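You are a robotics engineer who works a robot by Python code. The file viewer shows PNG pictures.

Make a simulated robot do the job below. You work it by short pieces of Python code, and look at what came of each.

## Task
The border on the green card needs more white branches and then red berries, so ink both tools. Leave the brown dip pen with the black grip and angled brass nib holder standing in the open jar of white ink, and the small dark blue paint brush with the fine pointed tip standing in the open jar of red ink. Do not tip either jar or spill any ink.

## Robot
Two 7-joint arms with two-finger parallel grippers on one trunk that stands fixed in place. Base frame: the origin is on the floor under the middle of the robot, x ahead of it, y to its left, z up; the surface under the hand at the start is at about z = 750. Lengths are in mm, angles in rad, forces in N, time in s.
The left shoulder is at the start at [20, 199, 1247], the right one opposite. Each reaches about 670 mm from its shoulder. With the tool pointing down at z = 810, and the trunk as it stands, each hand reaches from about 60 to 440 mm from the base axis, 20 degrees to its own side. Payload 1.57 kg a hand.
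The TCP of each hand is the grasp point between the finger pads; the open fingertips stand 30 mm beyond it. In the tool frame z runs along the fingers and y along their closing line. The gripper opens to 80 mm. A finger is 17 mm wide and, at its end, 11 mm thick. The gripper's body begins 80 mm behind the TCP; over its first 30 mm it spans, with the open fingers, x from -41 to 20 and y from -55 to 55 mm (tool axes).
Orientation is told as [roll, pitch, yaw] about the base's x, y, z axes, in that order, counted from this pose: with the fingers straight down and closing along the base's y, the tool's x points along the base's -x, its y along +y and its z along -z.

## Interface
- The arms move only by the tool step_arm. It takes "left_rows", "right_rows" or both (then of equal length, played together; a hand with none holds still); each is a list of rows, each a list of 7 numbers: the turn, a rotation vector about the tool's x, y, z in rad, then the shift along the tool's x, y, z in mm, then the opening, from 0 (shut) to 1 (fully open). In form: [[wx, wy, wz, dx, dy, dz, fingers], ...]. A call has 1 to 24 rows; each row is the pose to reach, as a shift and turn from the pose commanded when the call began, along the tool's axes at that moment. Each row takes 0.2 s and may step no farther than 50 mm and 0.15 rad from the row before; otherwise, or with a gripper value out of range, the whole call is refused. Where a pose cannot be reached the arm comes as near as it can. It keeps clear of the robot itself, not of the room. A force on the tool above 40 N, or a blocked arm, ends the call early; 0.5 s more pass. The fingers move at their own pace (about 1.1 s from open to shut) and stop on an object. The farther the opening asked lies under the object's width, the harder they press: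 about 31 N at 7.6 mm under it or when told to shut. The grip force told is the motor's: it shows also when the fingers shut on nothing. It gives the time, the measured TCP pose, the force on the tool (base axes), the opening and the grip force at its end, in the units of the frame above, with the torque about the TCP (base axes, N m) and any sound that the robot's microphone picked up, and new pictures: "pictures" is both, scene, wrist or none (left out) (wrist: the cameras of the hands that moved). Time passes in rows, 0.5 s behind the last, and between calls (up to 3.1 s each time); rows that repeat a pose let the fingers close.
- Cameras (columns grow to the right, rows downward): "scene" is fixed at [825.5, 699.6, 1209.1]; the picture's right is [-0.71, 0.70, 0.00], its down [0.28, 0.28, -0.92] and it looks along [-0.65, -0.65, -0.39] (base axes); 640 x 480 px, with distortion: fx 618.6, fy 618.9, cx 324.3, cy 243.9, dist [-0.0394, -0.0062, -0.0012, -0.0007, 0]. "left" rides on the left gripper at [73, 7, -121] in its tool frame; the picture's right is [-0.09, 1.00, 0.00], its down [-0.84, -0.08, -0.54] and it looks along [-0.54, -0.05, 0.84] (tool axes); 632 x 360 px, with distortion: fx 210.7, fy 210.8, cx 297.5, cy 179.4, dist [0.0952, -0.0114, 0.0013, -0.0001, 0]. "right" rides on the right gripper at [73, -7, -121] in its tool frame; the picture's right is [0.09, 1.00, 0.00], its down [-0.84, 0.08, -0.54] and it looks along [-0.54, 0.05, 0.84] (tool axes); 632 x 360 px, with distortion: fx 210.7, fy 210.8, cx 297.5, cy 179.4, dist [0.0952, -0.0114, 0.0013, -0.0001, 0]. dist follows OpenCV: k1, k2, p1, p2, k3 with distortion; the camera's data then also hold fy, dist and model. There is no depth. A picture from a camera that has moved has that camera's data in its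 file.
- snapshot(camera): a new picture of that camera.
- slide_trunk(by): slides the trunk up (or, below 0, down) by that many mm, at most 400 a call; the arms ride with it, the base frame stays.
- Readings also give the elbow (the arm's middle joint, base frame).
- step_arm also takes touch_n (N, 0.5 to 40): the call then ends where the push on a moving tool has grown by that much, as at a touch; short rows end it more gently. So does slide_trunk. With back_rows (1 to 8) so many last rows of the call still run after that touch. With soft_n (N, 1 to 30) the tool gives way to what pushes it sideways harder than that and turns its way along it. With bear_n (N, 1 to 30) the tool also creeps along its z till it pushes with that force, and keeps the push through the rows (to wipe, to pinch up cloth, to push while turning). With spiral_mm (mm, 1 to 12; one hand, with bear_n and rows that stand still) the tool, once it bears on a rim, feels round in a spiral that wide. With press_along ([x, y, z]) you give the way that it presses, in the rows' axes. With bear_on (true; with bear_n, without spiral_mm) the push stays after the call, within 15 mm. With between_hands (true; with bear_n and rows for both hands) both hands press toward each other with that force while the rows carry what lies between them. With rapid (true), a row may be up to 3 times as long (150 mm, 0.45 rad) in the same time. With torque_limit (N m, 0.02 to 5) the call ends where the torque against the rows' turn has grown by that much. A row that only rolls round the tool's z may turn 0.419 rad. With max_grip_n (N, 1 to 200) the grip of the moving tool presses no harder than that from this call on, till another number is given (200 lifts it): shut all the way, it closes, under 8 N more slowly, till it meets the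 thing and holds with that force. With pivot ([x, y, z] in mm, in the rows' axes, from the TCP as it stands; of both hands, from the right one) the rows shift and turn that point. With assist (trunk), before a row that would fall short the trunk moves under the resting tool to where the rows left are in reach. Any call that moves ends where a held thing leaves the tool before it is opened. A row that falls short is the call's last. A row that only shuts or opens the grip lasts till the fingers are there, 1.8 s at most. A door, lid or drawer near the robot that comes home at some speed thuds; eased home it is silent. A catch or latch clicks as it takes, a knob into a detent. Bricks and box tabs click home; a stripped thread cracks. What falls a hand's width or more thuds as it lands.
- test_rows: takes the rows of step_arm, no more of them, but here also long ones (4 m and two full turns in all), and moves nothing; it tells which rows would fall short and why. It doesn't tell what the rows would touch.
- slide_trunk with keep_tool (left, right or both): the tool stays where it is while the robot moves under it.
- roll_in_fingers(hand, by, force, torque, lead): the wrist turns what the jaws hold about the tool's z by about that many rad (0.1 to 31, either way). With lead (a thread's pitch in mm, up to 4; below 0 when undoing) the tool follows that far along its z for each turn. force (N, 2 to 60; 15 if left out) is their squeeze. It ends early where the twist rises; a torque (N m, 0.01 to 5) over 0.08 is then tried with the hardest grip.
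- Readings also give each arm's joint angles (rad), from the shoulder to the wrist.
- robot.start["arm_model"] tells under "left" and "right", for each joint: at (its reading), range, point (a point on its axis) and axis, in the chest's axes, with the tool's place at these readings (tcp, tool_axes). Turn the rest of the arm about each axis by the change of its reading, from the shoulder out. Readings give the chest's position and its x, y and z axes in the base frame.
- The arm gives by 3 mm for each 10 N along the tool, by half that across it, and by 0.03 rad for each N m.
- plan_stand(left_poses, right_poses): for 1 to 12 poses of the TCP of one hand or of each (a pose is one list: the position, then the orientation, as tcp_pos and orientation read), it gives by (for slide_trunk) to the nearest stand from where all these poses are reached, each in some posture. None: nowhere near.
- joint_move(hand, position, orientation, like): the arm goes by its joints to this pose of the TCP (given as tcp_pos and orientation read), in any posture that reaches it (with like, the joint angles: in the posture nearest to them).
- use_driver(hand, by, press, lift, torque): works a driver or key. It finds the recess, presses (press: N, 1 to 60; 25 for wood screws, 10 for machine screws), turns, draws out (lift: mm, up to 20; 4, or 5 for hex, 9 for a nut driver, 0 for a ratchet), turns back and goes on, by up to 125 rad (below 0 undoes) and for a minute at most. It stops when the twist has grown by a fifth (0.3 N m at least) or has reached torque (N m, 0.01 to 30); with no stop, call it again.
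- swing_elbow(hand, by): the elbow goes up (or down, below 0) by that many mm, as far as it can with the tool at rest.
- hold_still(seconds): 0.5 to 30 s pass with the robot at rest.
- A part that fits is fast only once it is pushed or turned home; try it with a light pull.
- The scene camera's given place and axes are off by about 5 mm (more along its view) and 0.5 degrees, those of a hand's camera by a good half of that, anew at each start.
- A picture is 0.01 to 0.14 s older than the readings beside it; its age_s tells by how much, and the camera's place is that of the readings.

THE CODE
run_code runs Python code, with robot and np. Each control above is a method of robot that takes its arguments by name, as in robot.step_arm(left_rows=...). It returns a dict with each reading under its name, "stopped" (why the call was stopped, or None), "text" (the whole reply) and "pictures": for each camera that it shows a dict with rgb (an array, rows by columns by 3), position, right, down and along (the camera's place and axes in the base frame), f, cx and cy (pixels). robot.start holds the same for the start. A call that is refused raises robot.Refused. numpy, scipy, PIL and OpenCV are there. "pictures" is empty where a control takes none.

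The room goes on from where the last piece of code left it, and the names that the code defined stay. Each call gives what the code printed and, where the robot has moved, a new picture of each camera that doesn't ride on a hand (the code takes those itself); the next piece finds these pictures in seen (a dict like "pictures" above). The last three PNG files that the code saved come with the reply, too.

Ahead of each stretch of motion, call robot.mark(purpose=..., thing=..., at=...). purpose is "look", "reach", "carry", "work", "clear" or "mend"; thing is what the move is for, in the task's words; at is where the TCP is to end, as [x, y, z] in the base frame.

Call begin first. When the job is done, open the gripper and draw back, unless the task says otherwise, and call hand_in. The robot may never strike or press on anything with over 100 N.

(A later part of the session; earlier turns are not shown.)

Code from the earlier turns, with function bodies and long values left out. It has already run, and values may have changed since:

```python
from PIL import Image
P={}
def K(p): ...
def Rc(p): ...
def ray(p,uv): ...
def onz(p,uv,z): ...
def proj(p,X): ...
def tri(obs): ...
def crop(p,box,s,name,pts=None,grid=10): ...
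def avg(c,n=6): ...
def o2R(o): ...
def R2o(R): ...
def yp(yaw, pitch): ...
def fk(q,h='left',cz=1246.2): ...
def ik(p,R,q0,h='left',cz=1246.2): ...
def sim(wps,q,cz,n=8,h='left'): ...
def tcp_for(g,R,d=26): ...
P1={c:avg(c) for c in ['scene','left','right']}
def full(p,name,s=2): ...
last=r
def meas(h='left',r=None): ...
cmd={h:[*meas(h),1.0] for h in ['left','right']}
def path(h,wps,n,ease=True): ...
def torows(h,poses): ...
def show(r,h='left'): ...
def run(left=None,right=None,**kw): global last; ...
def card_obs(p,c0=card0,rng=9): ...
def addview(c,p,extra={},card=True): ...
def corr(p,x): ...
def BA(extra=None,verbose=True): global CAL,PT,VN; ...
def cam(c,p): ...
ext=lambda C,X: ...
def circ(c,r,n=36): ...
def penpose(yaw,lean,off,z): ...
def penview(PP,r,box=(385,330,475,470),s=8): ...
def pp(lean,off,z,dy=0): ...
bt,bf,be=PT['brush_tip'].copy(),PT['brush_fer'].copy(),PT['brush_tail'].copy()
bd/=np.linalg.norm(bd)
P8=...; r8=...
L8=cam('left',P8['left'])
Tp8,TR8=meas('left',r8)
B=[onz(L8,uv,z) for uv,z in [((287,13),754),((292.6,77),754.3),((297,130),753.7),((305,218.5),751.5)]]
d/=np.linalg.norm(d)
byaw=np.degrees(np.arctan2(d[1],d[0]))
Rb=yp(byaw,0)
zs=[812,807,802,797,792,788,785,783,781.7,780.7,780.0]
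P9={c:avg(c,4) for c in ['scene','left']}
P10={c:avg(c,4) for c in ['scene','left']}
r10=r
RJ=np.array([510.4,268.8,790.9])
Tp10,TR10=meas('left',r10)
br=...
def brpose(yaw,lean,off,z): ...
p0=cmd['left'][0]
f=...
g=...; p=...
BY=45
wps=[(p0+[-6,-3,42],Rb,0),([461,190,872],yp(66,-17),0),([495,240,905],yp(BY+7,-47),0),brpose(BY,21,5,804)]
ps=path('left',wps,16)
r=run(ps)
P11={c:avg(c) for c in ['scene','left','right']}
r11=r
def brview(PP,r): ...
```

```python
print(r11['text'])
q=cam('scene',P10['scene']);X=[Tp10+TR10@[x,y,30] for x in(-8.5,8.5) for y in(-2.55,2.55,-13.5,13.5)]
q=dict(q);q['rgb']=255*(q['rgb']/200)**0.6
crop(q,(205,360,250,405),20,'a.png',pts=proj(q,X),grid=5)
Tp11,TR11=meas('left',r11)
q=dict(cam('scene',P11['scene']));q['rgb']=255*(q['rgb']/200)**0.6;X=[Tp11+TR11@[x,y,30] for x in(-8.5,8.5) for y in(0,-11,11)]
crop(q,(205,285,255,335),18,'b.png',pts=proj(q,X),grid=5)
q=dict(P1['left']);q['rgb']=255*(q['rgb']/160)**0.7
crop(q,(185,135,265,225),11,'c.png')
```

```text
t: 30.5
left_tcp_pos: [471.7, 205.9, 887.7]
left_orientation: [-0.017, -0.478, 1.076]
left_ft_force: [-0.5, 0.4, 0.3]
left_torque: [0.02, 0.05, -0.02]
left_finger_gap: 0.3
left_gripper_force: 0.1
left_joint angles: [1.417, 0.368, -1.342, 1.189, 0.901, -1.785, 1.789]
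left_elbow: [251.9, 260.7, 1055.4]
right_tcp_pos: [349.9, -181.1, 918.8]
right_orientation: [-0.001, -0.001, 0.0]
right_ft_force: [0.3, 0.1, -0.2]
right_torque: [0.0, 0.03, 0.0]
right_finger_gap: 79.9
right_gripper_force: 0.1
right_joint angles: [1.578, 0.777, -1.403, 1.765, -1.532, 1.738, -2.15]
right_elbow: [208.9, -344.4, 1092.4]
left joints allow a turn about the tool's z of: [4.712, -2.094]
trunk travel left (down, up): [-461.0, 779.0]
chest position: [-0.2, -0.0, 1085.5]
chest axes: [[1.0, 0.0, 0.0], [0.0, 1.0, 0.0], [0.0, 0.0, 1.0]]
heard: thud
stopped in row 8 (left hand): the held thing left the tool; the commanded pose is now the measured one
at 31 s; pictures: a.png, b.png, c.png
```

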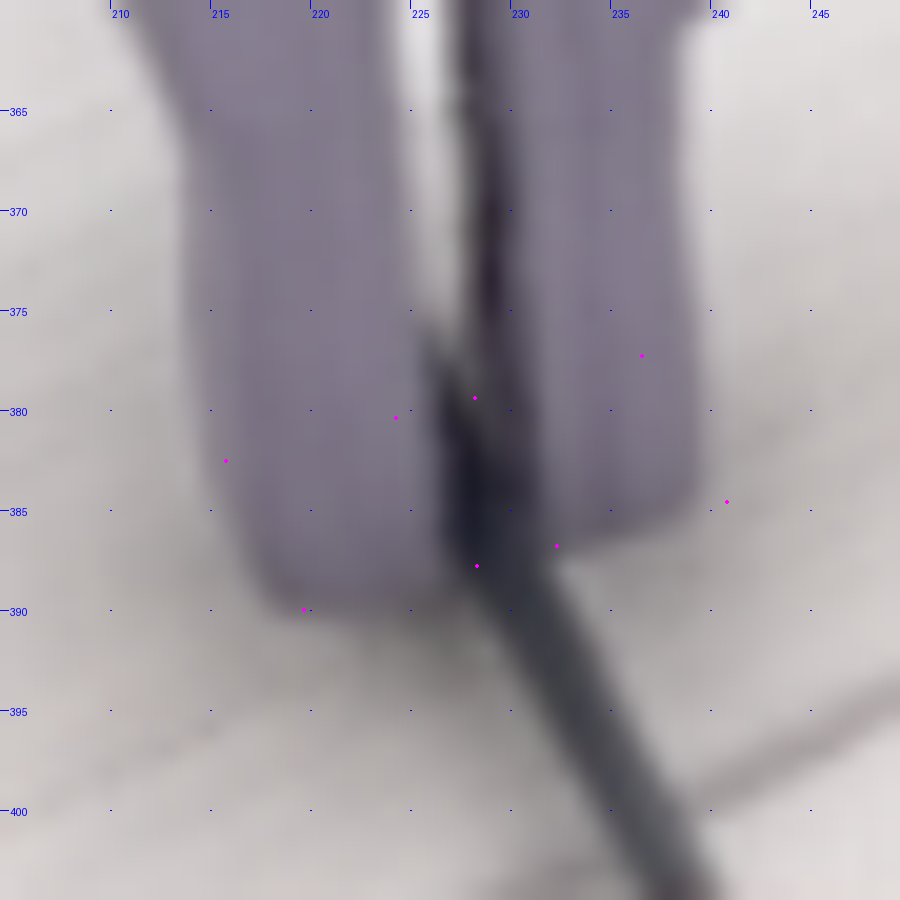

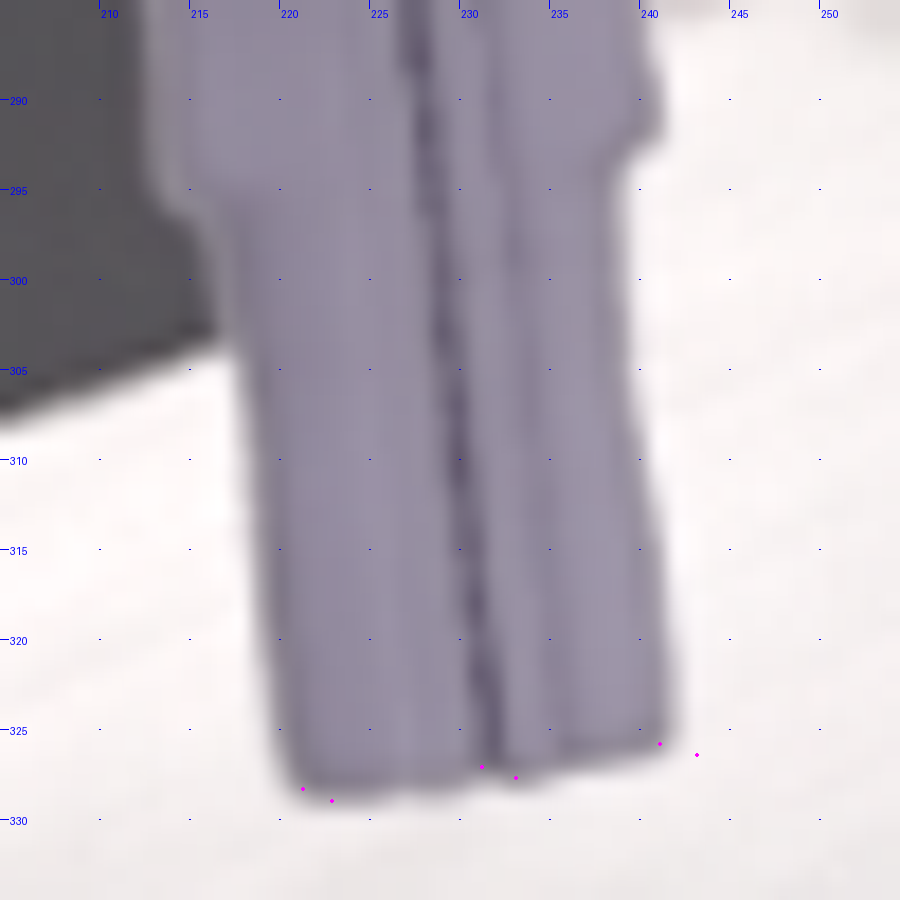

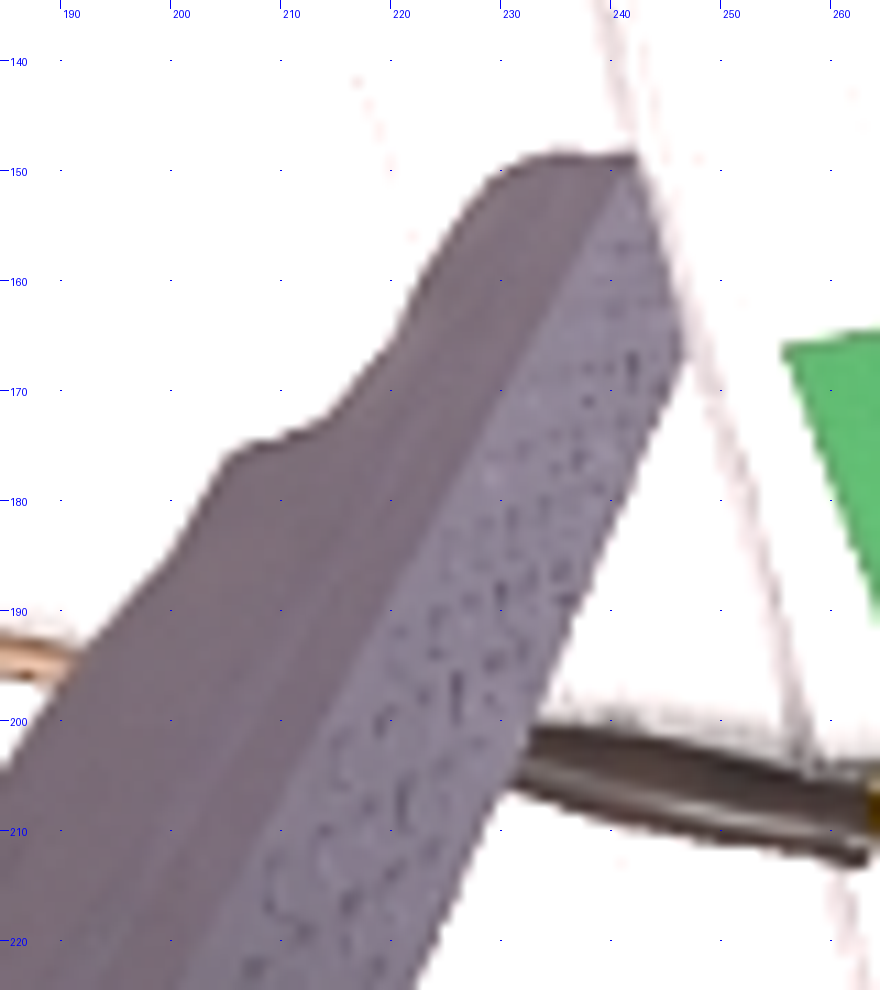

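```python
L9=cam('left',P9['left'])
for v in range(85,185,8):
    row=L9['rgb'][v,285:310].mean(1);bg=min(row[:2].mean(),row[-2:].mean());m=np.where(row<(bg+row.min())/2)[0]
    a=onz(L9,(285+m[0]-.5,v),753.7);b=onz(L9,(285+m[-1]+.5,v),753.7);print(v,int(((a+b)/2-bt)@bd),np.linalg.norm(a-b).round(1),end=' | ')
Sc=cam('scene',P11['scene']);L11=cam('left',P11['left']);R11=cam('right',P11['right'])
t1=onz(Sc,(204.7,345.3),753.7);t2=onz(L11,(309.5,95.5),751.5);print('\n',t1,t2,onz(R11,(555,209.5),751.5),onz(L11,(285,0),753.5))
d=t2-t1;d[2]=0;d/=np.linalg.norm(d);g=t1+d*72;byaw=np.degrees(np.arctan2(d[1],d[0]));print(g,byaw);Rb=yp(byaw,0)
ps=path('left',[([g[0],g[1],803],Rb,0.26)],8)
ps=[(p,R,min(0.26,0.1*(i+2))) for i,(p,R,_) in enumerate(ps)]
robot.mark(purpose='mend',thing='small dark blue paint brush',at=list(map(float,ps[-1][0])))
r=run(ps)
P12={c:avg(c,4) for c in ['scene','left']};r12=r;crop(P12['left'],(250,0,350,250),5,'b.png')
```

```text
85 38 4.3 | 93 42 4.4 | 101 47 5.2 | 109 52 5.3 | 117 57 6.1 | 125 63 6.2 | 133 69 6.3 | 141 75 5.8 | 149 81 5.9 | 157 87 5.3 | 165 94 5.4 | 173 102 5.5 | 181 109 4.9 | 
 [427.16695307  80.70880978 753.7       ] [485.25489936 256.55094986 751.5       ] [486.21075747 254.56706058 751.5       ] [457.12797092 170.7572621  753.5       ]
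[449.75117948 149.07512252 753.7       ] 71.71946982706099
stopped None {'tcp_pos': [450.2, 148.8, 804.3], 'orientation': [0.007, 0.002, 1.253], 'ft_force': [-0.5, -0.6, -0.1], 'torque': [0.01, 0.0, 0.0], 'finger_gap': 21.1, 'gripper_force': 0.1, 'joint angles': [1.234, 0.264, -1.138, 0.862, 1.107, -1.607, 1.773], 'elbow': [248.4, 236.0, 1019.8], "joints allow a turn about the tool's z of": [4.712, -1.222]} chest [-0.2, -0.0, 1085.5]
 cmd [449.8 149.1 803. ] [0.    0.    1.252]
at 33 s; pictures: scene, b.png
```

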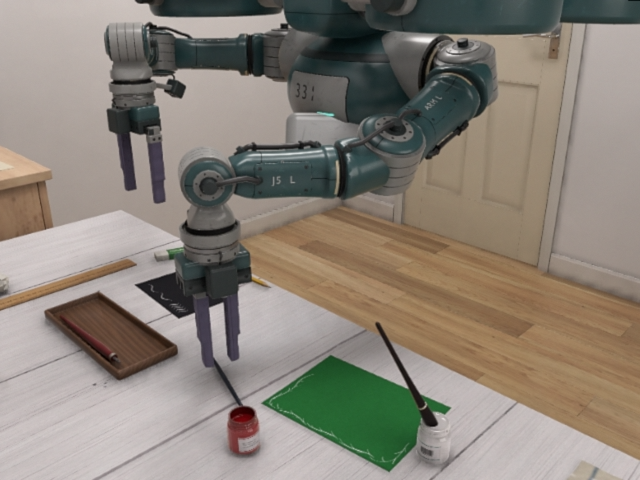

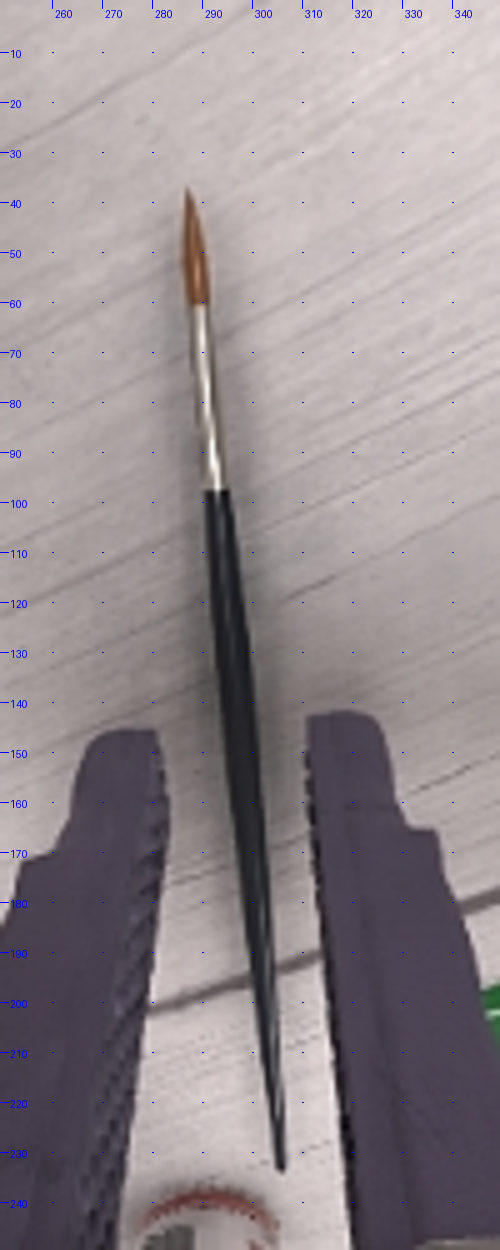

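```python
L12=cam('left',P12['left']);Tp12,TR12=meas('left',r12)
B=[onz(L12,uv,z) for uv,z in [((287,36.8),754),((292.8,97.7),754),((297.6,150),753.5),((305.6,233.5),751.5)]]
for X in B:print(X.round(1),(TR12.T@(X-Tp12)).round(1))
cmd['left']=[Tp12,TR12,0.26]
d=B[3]-B[0];d[2]=0;d/=np.linalg.norm(d);byaw=np.degrees(np.arctan2(d[1],d[0]));Rb=yp(byaw,0);g=B[0]+d*70+Rb[:,1]*1.2;print(g,byaw)
zs=[800,795,790,786,783.5,782,781,780.2,779.5,778.8]
ps=[(np.array([g[0],g[1],z]),Rb,max(0.18,0.26-0.02*(i+1))) for i,z in enumerate(zs)]
robot.mark(purpose='mend',thing='small dark blue paint brush',at=[float(g[0]),float(g[1]),780.])
r=run(ps,touch_n=4)
P13=avg('left',3)
r=run([(cmd['left'][0],cmd['left'][1],0.0)]*3,max_grip_n=7)
P14={c:avg(c,4) for c in ['scene','left']};r14=r
crop(P13,(250,0,350,260),5,'a.png');crop(P14['left'],(250,0,350,260),5,'b.png')
```

```text
[426.8  80.9 754. ] [71.7  0.6 50.4]
[438.2 115.2 754. ] [35.5  0.6 50.4]
[451.7 155.9 753.5] [-7.3  0.4 50.8]
[485.  256.1 751.5] [-112.9    0.2   52.6]
[447.72437509 147.68413179 754.        ] 71.65387203253309
stopped stopped in row 10 (left hand): the force on the tool changed by as much as was asked; the commanded pose now lies on the row's line, as far along as the tool got {'tcp_pos': [447.2, 148.6, 780.3], 'orientation': [-0.007, -0.003, 1.254], 'ft_force': [-0.3, -0.1, 1.0], 'torque': [-0.02, 0.02, -0.01], 'finger_gap': 14.0, 'gripper_force': 0.2, 'joint angles': [1.18, 0.265, -1.145, 0.869, 1.079, -1.55, 1.778], 'elbow': [242.5, 236.6, 1008.0], "joints allow a turn about the tool's z of": [4.712, -1.222]} chest [-0.2, -0.0, 1085.4]
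 cmd [447.2 148.6 780.3] [-0.007 -0.003  1.254]
stopped None {'tcp_pos': [447.7, 148.2, 780.3], 'orientation': [-0.005, -0.004, 1.253], 'ft_force': [0.5, 0.0, -0.4], 'mean force': [-0.04, -0.05, 0.08], 'torque': [0.03, 0.01, -0.01], 'finger_gap': 5.7, 'gripper_force': 7.9, 'joint angles': [1.183, 0.258, -1.145, 0.855, 1.079, -1.548, 1.775], 'elbow': [244.5, 235.6, 1002.8], "joints allow a turn about the tool's z of": [4.712, -1.222]} chest [-0.2, -0.0, 1085.5]
 cmd [447.2 148.6 780.3] [-0.007 -0.003  1.254]
at 37 s; pictures: scene, a.png, b.png
```

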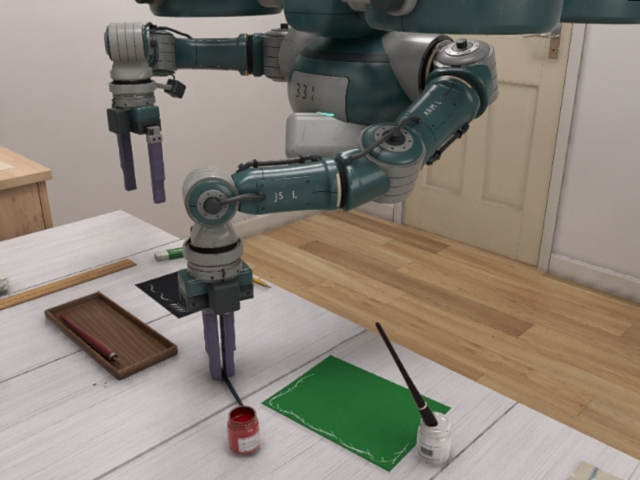

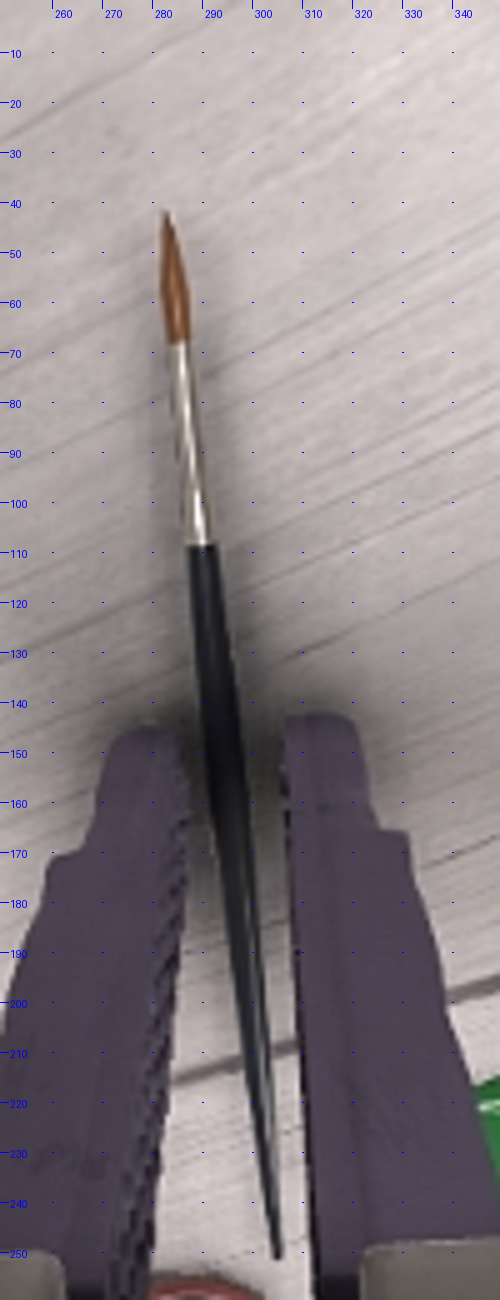

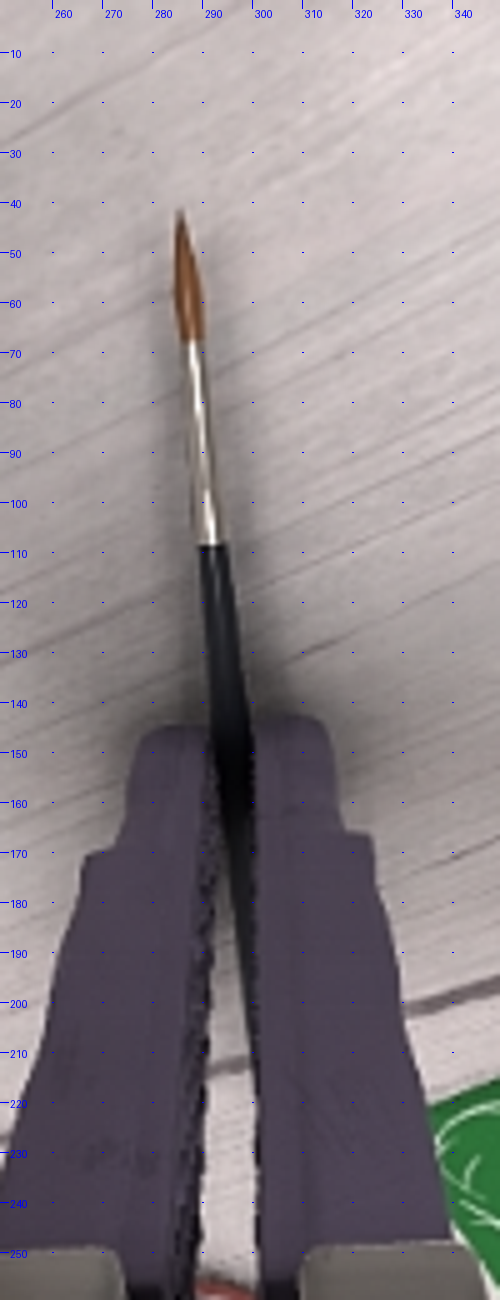

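```python
p0,Rb,_=cmd['left']
ps=path('left',[(p0+[-1,0,20],Rb,0)],6)
robot.mark(purpose='carry',thing='small dark blue paint brush',at=list(map(float,ps[-1][0])))
r=run(ps)
P15={c:avg(c,4) for c in ['scene','left']};r15=r
crop(P15['left'],(250,0,350,260),5,'b.png');crop(P15['scene'],(185,310,280,425),9,'a.png')
```

```text
stopped None {'tcp_pos': [445.6, 147.2, 798.9], 'orientation': [-0.005, -0.004, 1.253], 'ft_force': [0.5, 0.0, 0.5], 'torque': [-0.01, 0.01, 0.0], 'finger_gap': 5.7, 'gripper_force': 7.9, 'joint angles': [1.208, 0.283, -1.129, 0.922, 1.089, -1.607, 1.805], 'elbow': [242.6, 244.2, 1011.8], "joints allow a turn about the tool's z of": [4.712, -1.222]} chest [-0.2, -0.0, 1085.5]
 cmd [446.2 148.6 800.3] [-0.007 -0.003  1.254]
at 39 s; pictures: scene, b.png, a.png
```

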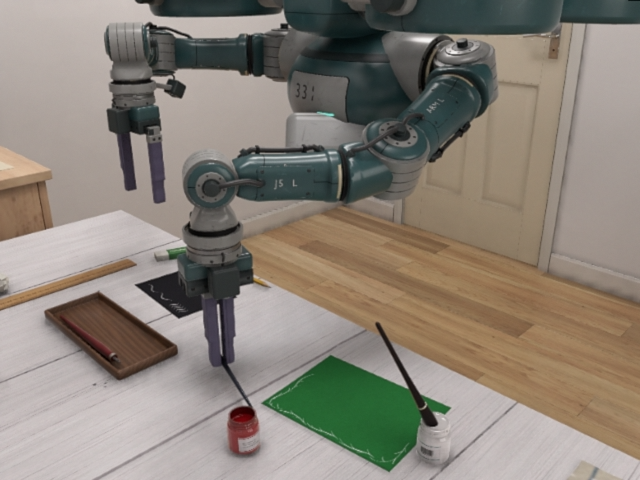

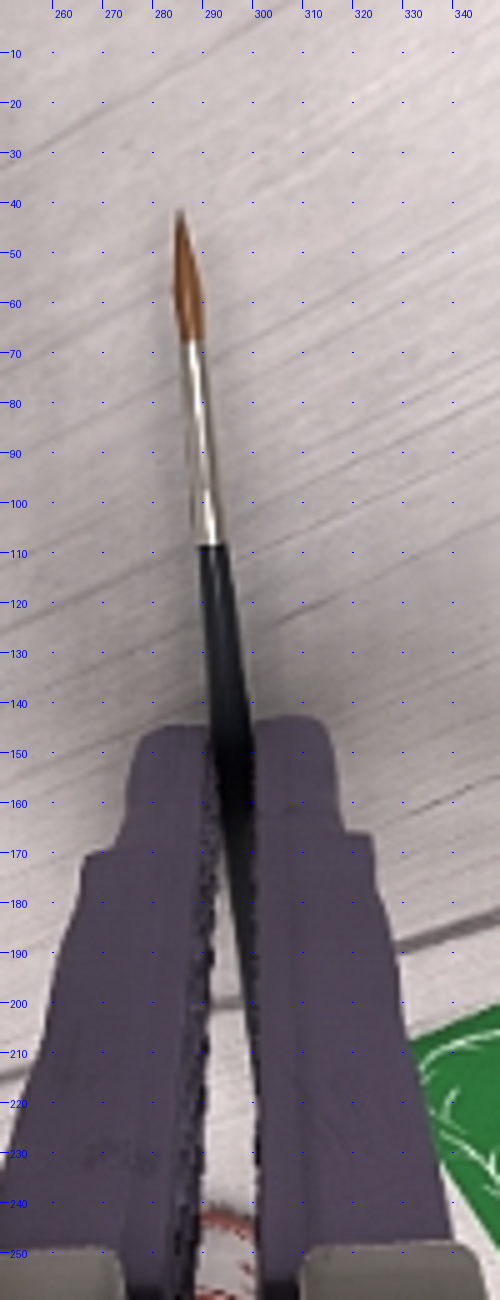

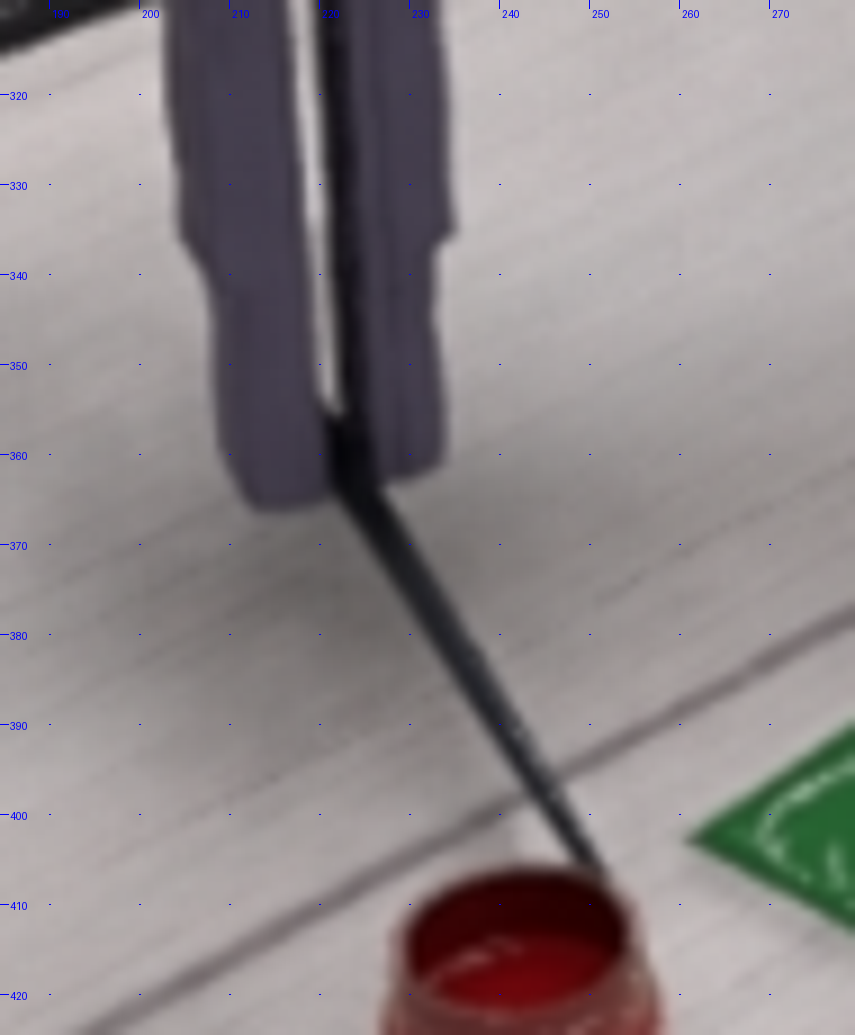

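```python
L14=cam('left',P14['left']);Tp14,TR14=meas('left',r14)
br={'tip':TR14.T@(onz(L14,(285.5,41),754)-Tp14),'fer':TR14.T@(onz(L14,(292.2,108),753.8)-Tp14)}
br['tail']=np.array([br['tip'][0]-184,-0.5,28.6]);print(br)
p0,Rb,_=cmd['left']
wps=[(p0+[0,8,42],yp(71,-10),0),([465,195,875],yp(63,-29),0),([493,240,892],yp(BY+8,-49),0),brpose(BY,22,5,804)]
ps=path('left',wps,20)
print([((p+R@br['tip']).round().tolist(),(p+R@br['tail']).round().tolist()) for p,R,g in ps[::2]])
t=robot.test_rows(left_rows=torows('left',ps+[brpose(BY,28,-11,756)]))['text'];print(t)
if t.startswith('every'):
    robot.mark(purpose='carry',thing='small dark blue paint brush',at=list(map(float,ps[-1][0])))
    r=run(ps)
    P16={c:avg(c) for c in ['scene','left','right']};r16=r;brview(P16,r16)
```

```text
{'tip': array([69.28045885, -0.52070895, 26.02601595]), 'fer': array([33.85125986, -0.46698346, 26.36747074]), 'tail': array([-114.71954115,   -0.5       ,   28.6       ])}
[([425.0, 84.0, 778.0], [483.0, 258.0, 780.0]), ([426.0, 91.0, 798.0], [484.0, 264.0, 817.0]), ([427.0, 105.0, 810.0], [490.0, 273.0, 852.0]), ([435.0, 129.0, 816.0], [504.0, 286.0, 882.0]), ([445.0, 154.0, 819.0], [519.0, 297.0, 908.0]), ([457.0, 180.0, 822.0], [532.0, 307.0, 931.0]), ([470.0, 205.0, 824.0], [546.0, 314.0, 951.0]), ([484.0, 229.0, 821.0], [555.0, 319.0, 965.0]), ([499.0, 252.0, 814.0], [561.0, 322.0, 973.0]), ([511.0, 269.0, 806.0], [564.0, 323.0, 974.0])]
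every row is in reach
stopped None {'tcp_pos': [517.2, 272.3, 876.2], 'orientation': [0.013, -1.188, 0.765], 'ft_force': [-0.3, 0.7, 0.1], 'torque': [-0.01, 0.03, 0.01], 'finger_gap': 5.7, 'gripper_force': 7.6, 'joint angles': [1.319, 0.497, -1.73, 1.398, 0.232, -1.593, 1.909], 'elbow': [234.4, 288.0, 1025.1], "joints allow a turn about the tool's z of": [2.618, -2.094]} chest [-0.2, -0.0, 1086.8]
 cmd [514.9 274.  878. ] [-0.    -1.187  0.785]
[[516.1 271.  802.2]
 [525.8 280.4 834.9]
 [567.3 320.3 971.9]]
[[281.1  39.3]
 [288.6 106.2]
 [304.6 250.9]]
at 43 s; pictures: scene, a.png, b.png, c.png
```

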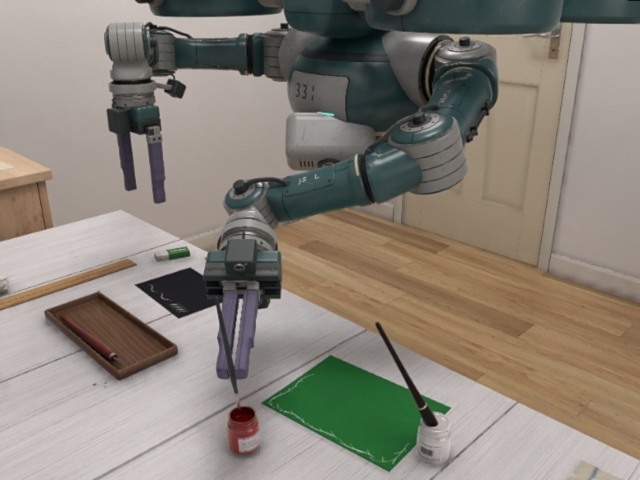

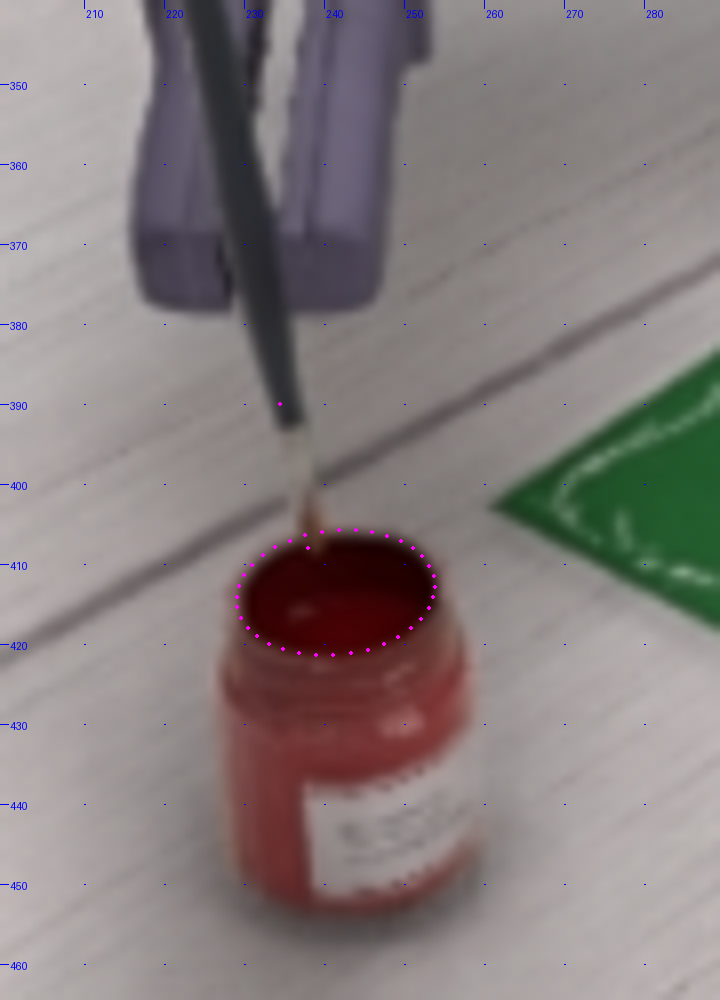

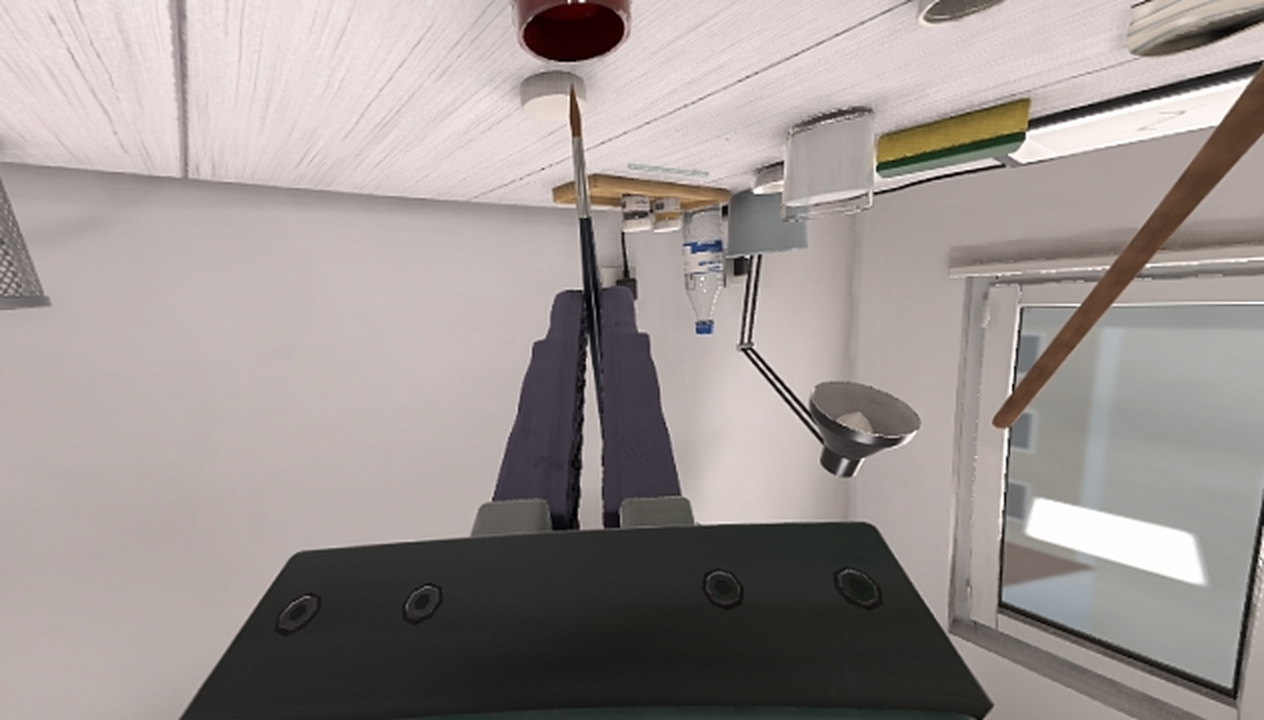

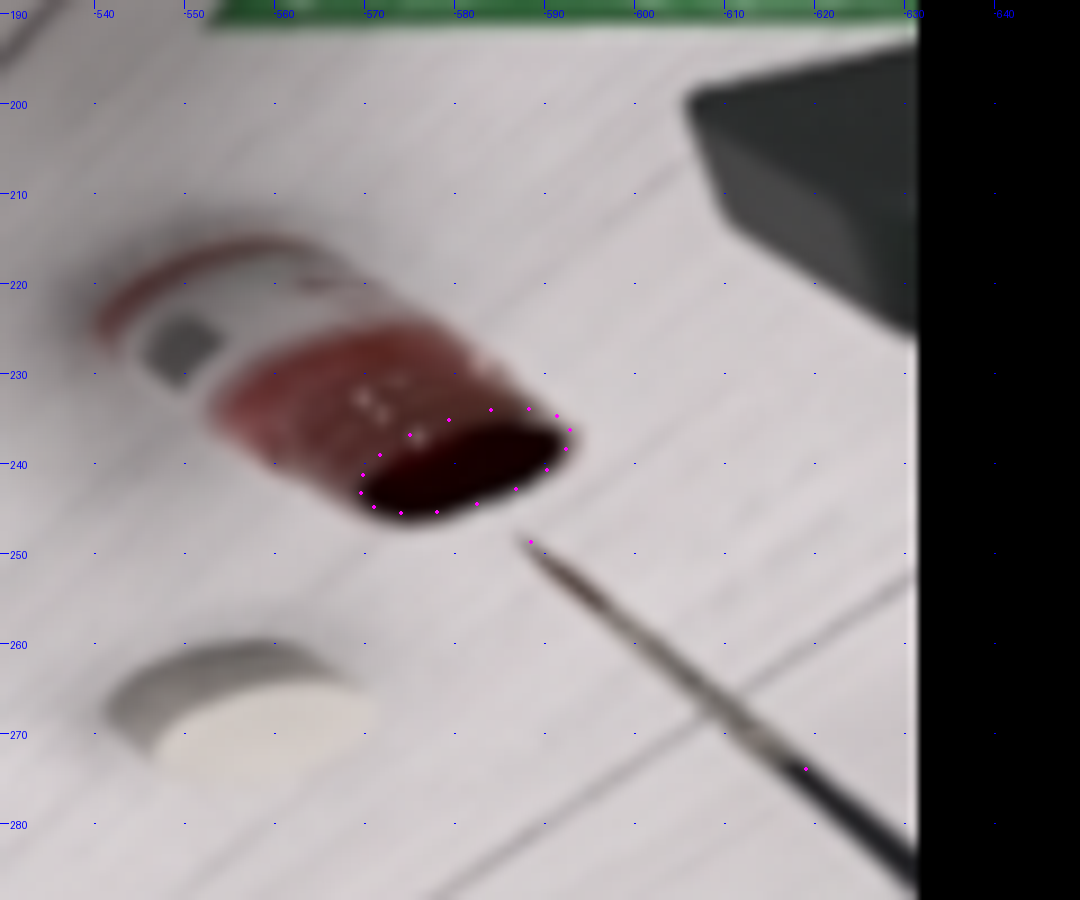

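```python
def bp(lean,off,z):
    p,R,g=brpose(BY,lean,off,z);return (p+[-0.8,0.3,0],R,g)
ps=path('left',[bp(22,-1,790),bp(24,-6,774),bp(28,-11,757.5)],12)
robot.mark(purpose='carry',thing='small dark blue paint brush',at=list(map(float,ps[-1][0])))
r=run(ps,touch_n=2.5)
P17={c:avg(c) for c in ['scene','left','right']};r17=r;brview(P17,r17)
```

```text
stopped None {'tcp_pos': [509.1, 267.3, 830.0], 'orientation': [0.006, -1.079, 0.775], 'ft_force': [-0.1, 0.0, 0.2], 'torque': [-0.02, 0.0, 0.0], 'finger_gap': 5.7, 'gripper_force': 7.3, 'joint angles': [1.232, 0.469, -1.695, 1.319, 0.267, -1.515, 1.922], 'elbow': [228.5, 285.3, 1009.0], "joints allow a turn about the tool's z of": [5.411, -2.094]} chest [-0.1, -0.0, 1086.8]
 cmd [508.2 268.4 830.9] [ 0.    -1.082  0.785]
[[502.4 260.2 756.6]
 [514.5 272.2 787.7]
 [566.  322.6 917.6]]
[[286.7  43.4]
 [293.1 109.6]
 [307.1 252.9]]
at 46 s; pictures: scene, a.png, b.png, c.png
```

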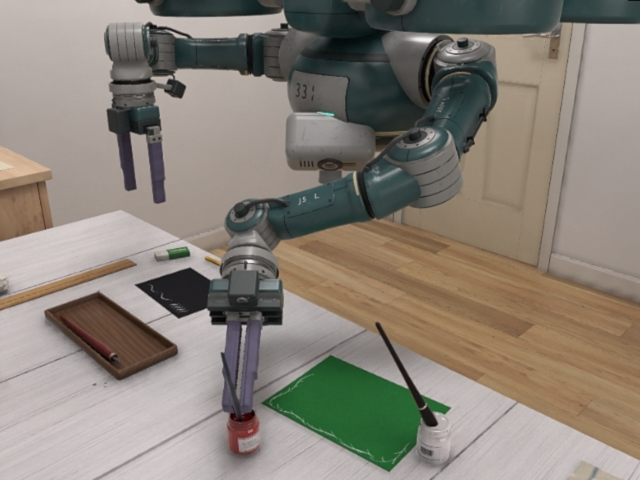

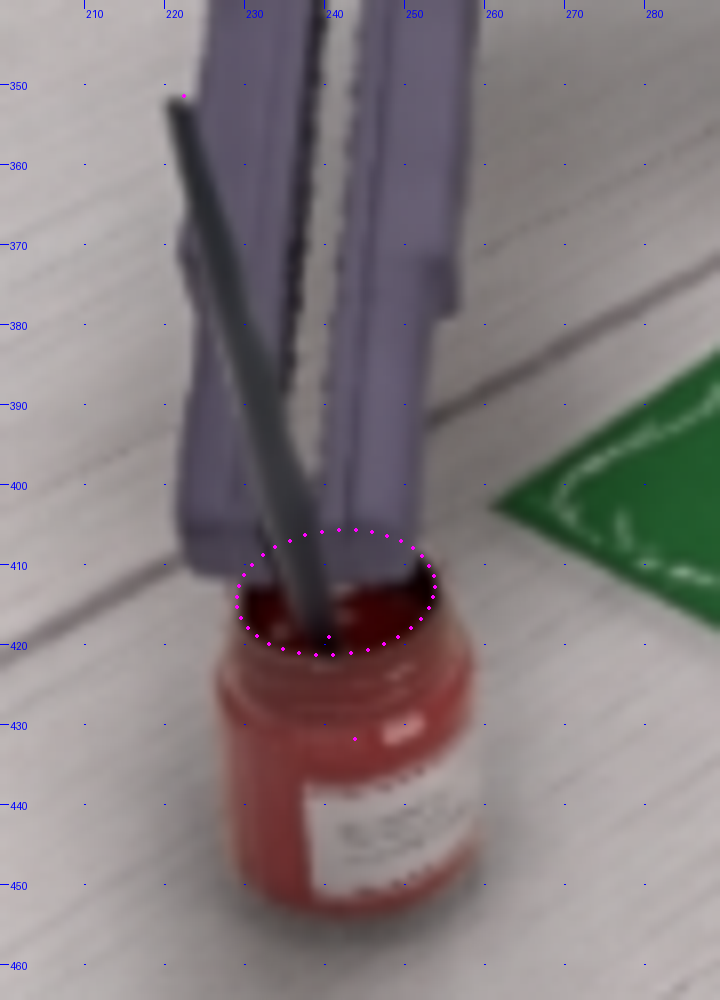

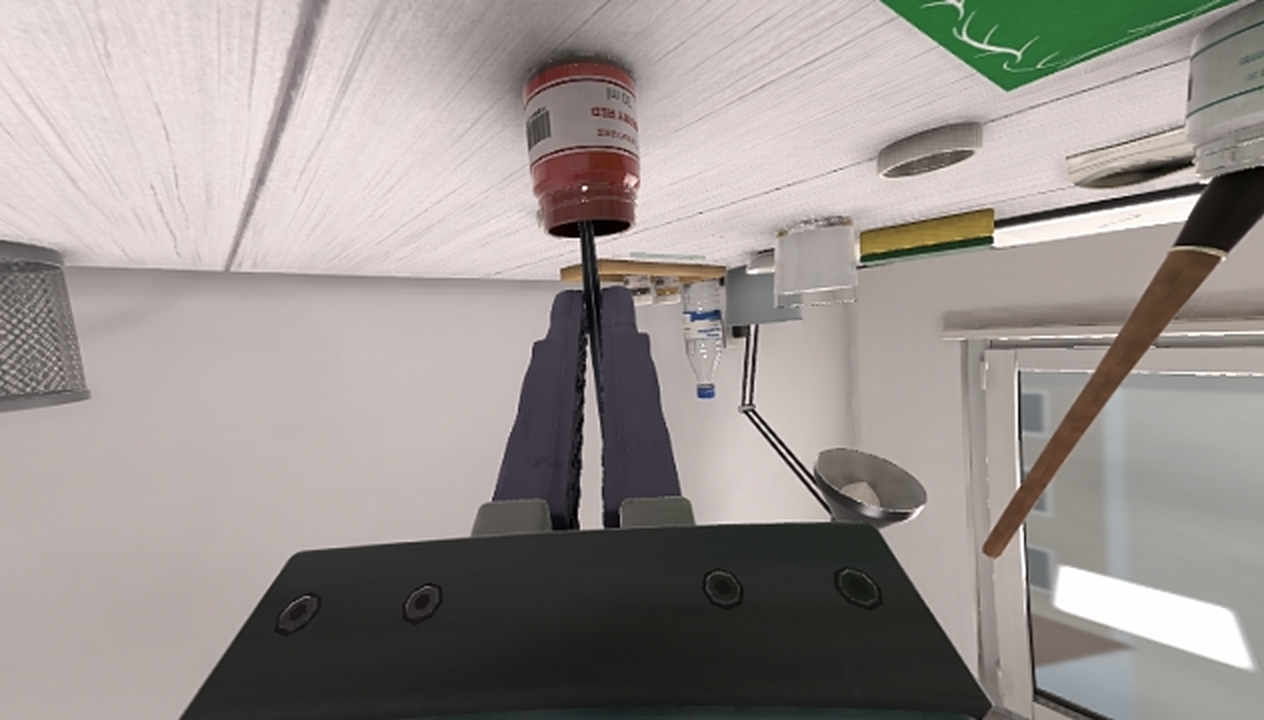

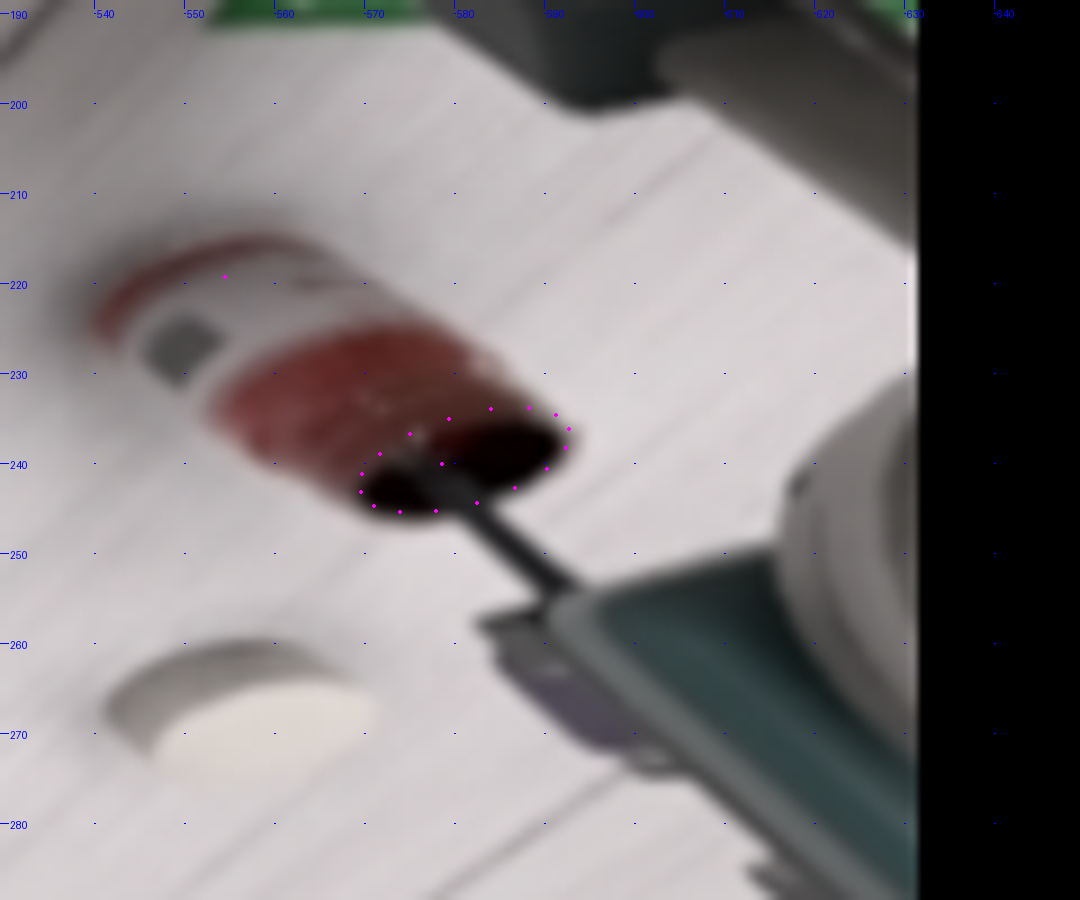

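```python
p,R,_=cmd['left']
robot.mark(purpose='clear',thing='small dark blue paint brush',at=list(map(float,p)))
r=run([(p,R,g) for g in (0.16,0.22,0.3)])
P18={c:avg(c,4) for c in ['scene','left']}
crop(P18['scene'],(200,340,290,465),8,'a.png');full(P18['left'],'b.png')
```

```text
stopped None {'tcp_pos': [508.9, 267.4, 829.7], 'orientation': [0.004, -1.077, 0.776], 'ft_force': [0.1, -0.3, 0.1], 'mean force': [0.21, 0.2, 0.03], 'torque': [-0.02, 0.02, 0.05], 'finger_gap': 23.5, 'gripper_force': 0.0, 'joint angles': [1.23, 0.469, -1.695, 1.321, 0.265, -1.515, 1.922], 'elbow': [228.5, 285.3, 1009.0], "joints allow a turn about the tool's z of": [5.411, -2.094]} chest [-0.1, -0.0, 1086.8]
 cmd [508.2 268.4 830.9] [ 0.    -1.082  0.785]
at 48 s; pictures: scene, a.png, b.png
```

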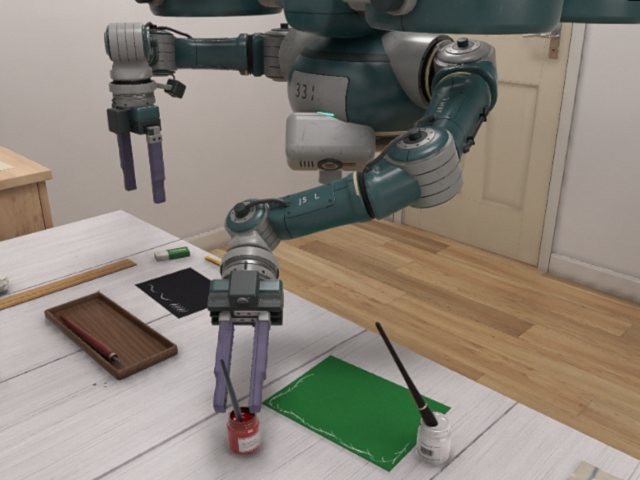

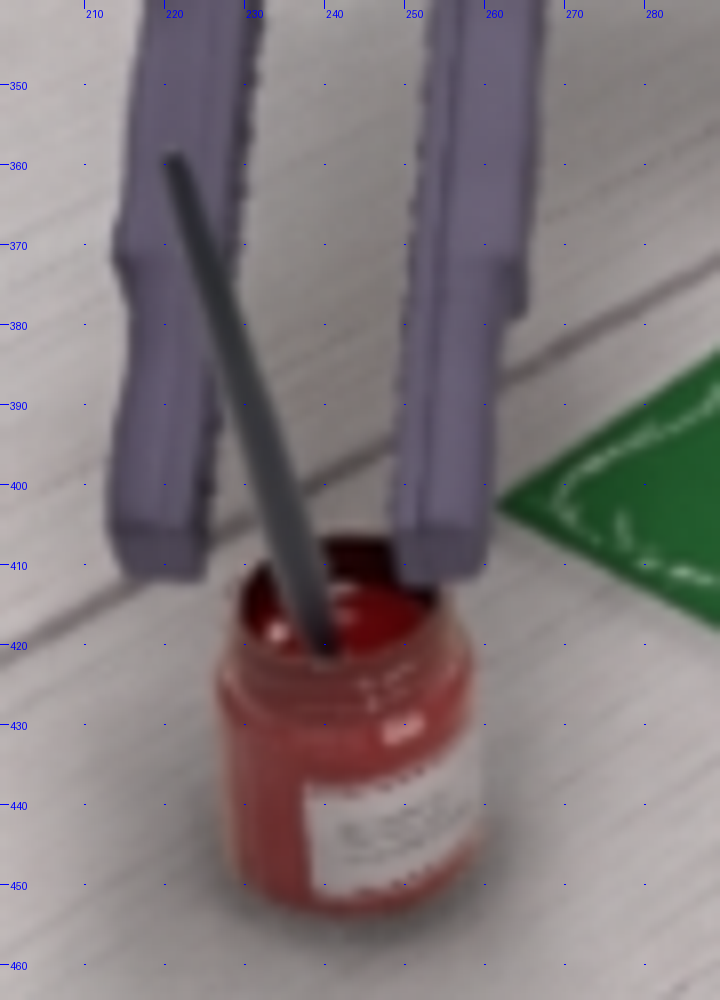

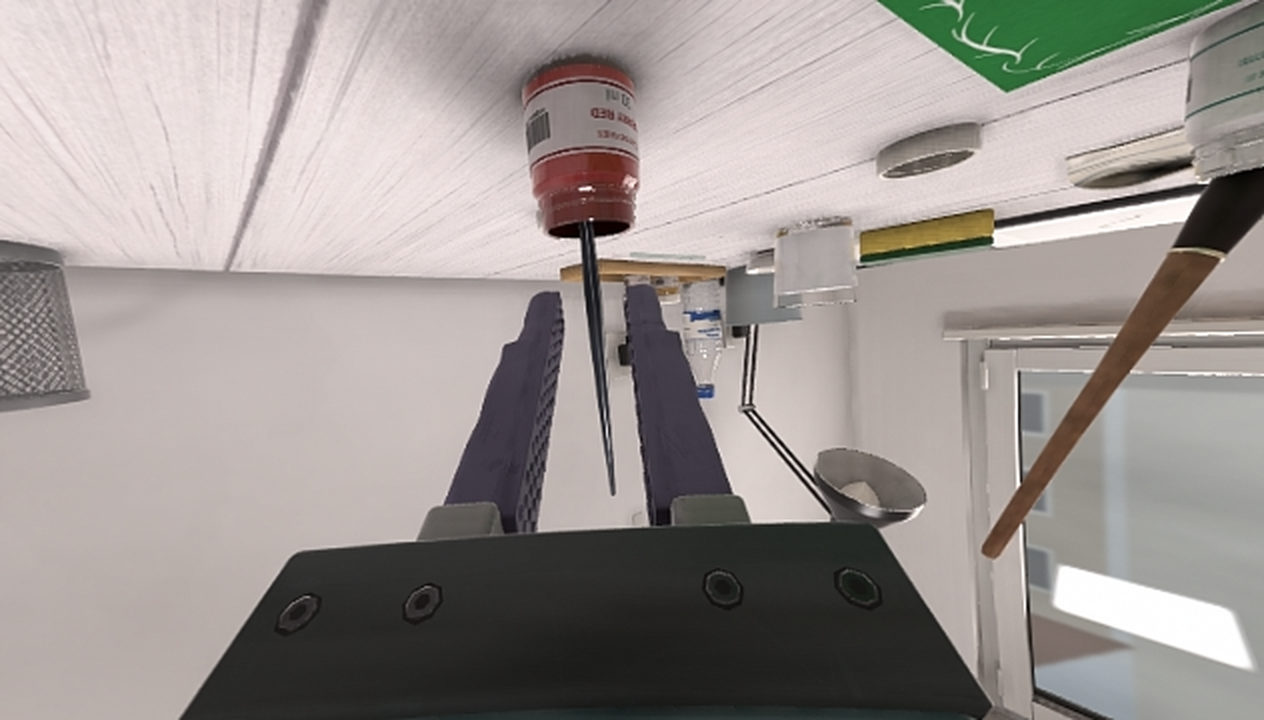

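```python
p,R,_=cmd['left']
ps=path('left',[(p-R[:,2]*115+[0,0,25],yp(BY,-52),1.0)],8)
t=robot.test_rows(left_rows=torows('left',ps))['text'];print(t)
if t.startswith('every'):
    robot.mark(purpose='clear',thing='small dark blue paint brush',at=list(map(float,ps[-1][0])))
    r=run(ps);print([l for l in r['text'].split('\n') if 'heard' in l])
    P19={c:avg(c) for c in ['scene','left']}
    crop(P19['scene'],(195,305,485,480),5,'a.png',grid=50);full(P19['left'],'b.png')
    a=P['scene']['rgb'][395:480,395:480];b=P19['scene']['rgb'][395:480,395:480]
    Image.fromarray(np.clip((np.hstack([a,b])-90)*2,0,255).astype(np.uint8)).resize((1360,680),Image.BICUBIC).save('c.png')
```

```text
every row is in reach
stopped None {'tcp_pos': [436.2, 195.5, 912.4], 'orientation': [-0.003, -0.904, 0.781], 'ft_force': [-0.1, -0.4, -0.6], 'torque': [-0.01, -0.01, 0.02], 'finger_gap': 79.9, 'gripper_force': 0.1, 'joint angles': [1.422, 0.489, -1.571, 1.815, 0.606, -1.96, 1.953], 'elbow': [241.4, 287.1, 1055.5], "joints allow a turn about the tool's z of": [1.571, -1.047]} chest [0.1, 0.2, 1085.4]
 cmd [436.4 196.6 909.9] [ 0.    -0.908  0.785]
[]
at 50 s; pictures: scene, a.png, b.png, c.png
```

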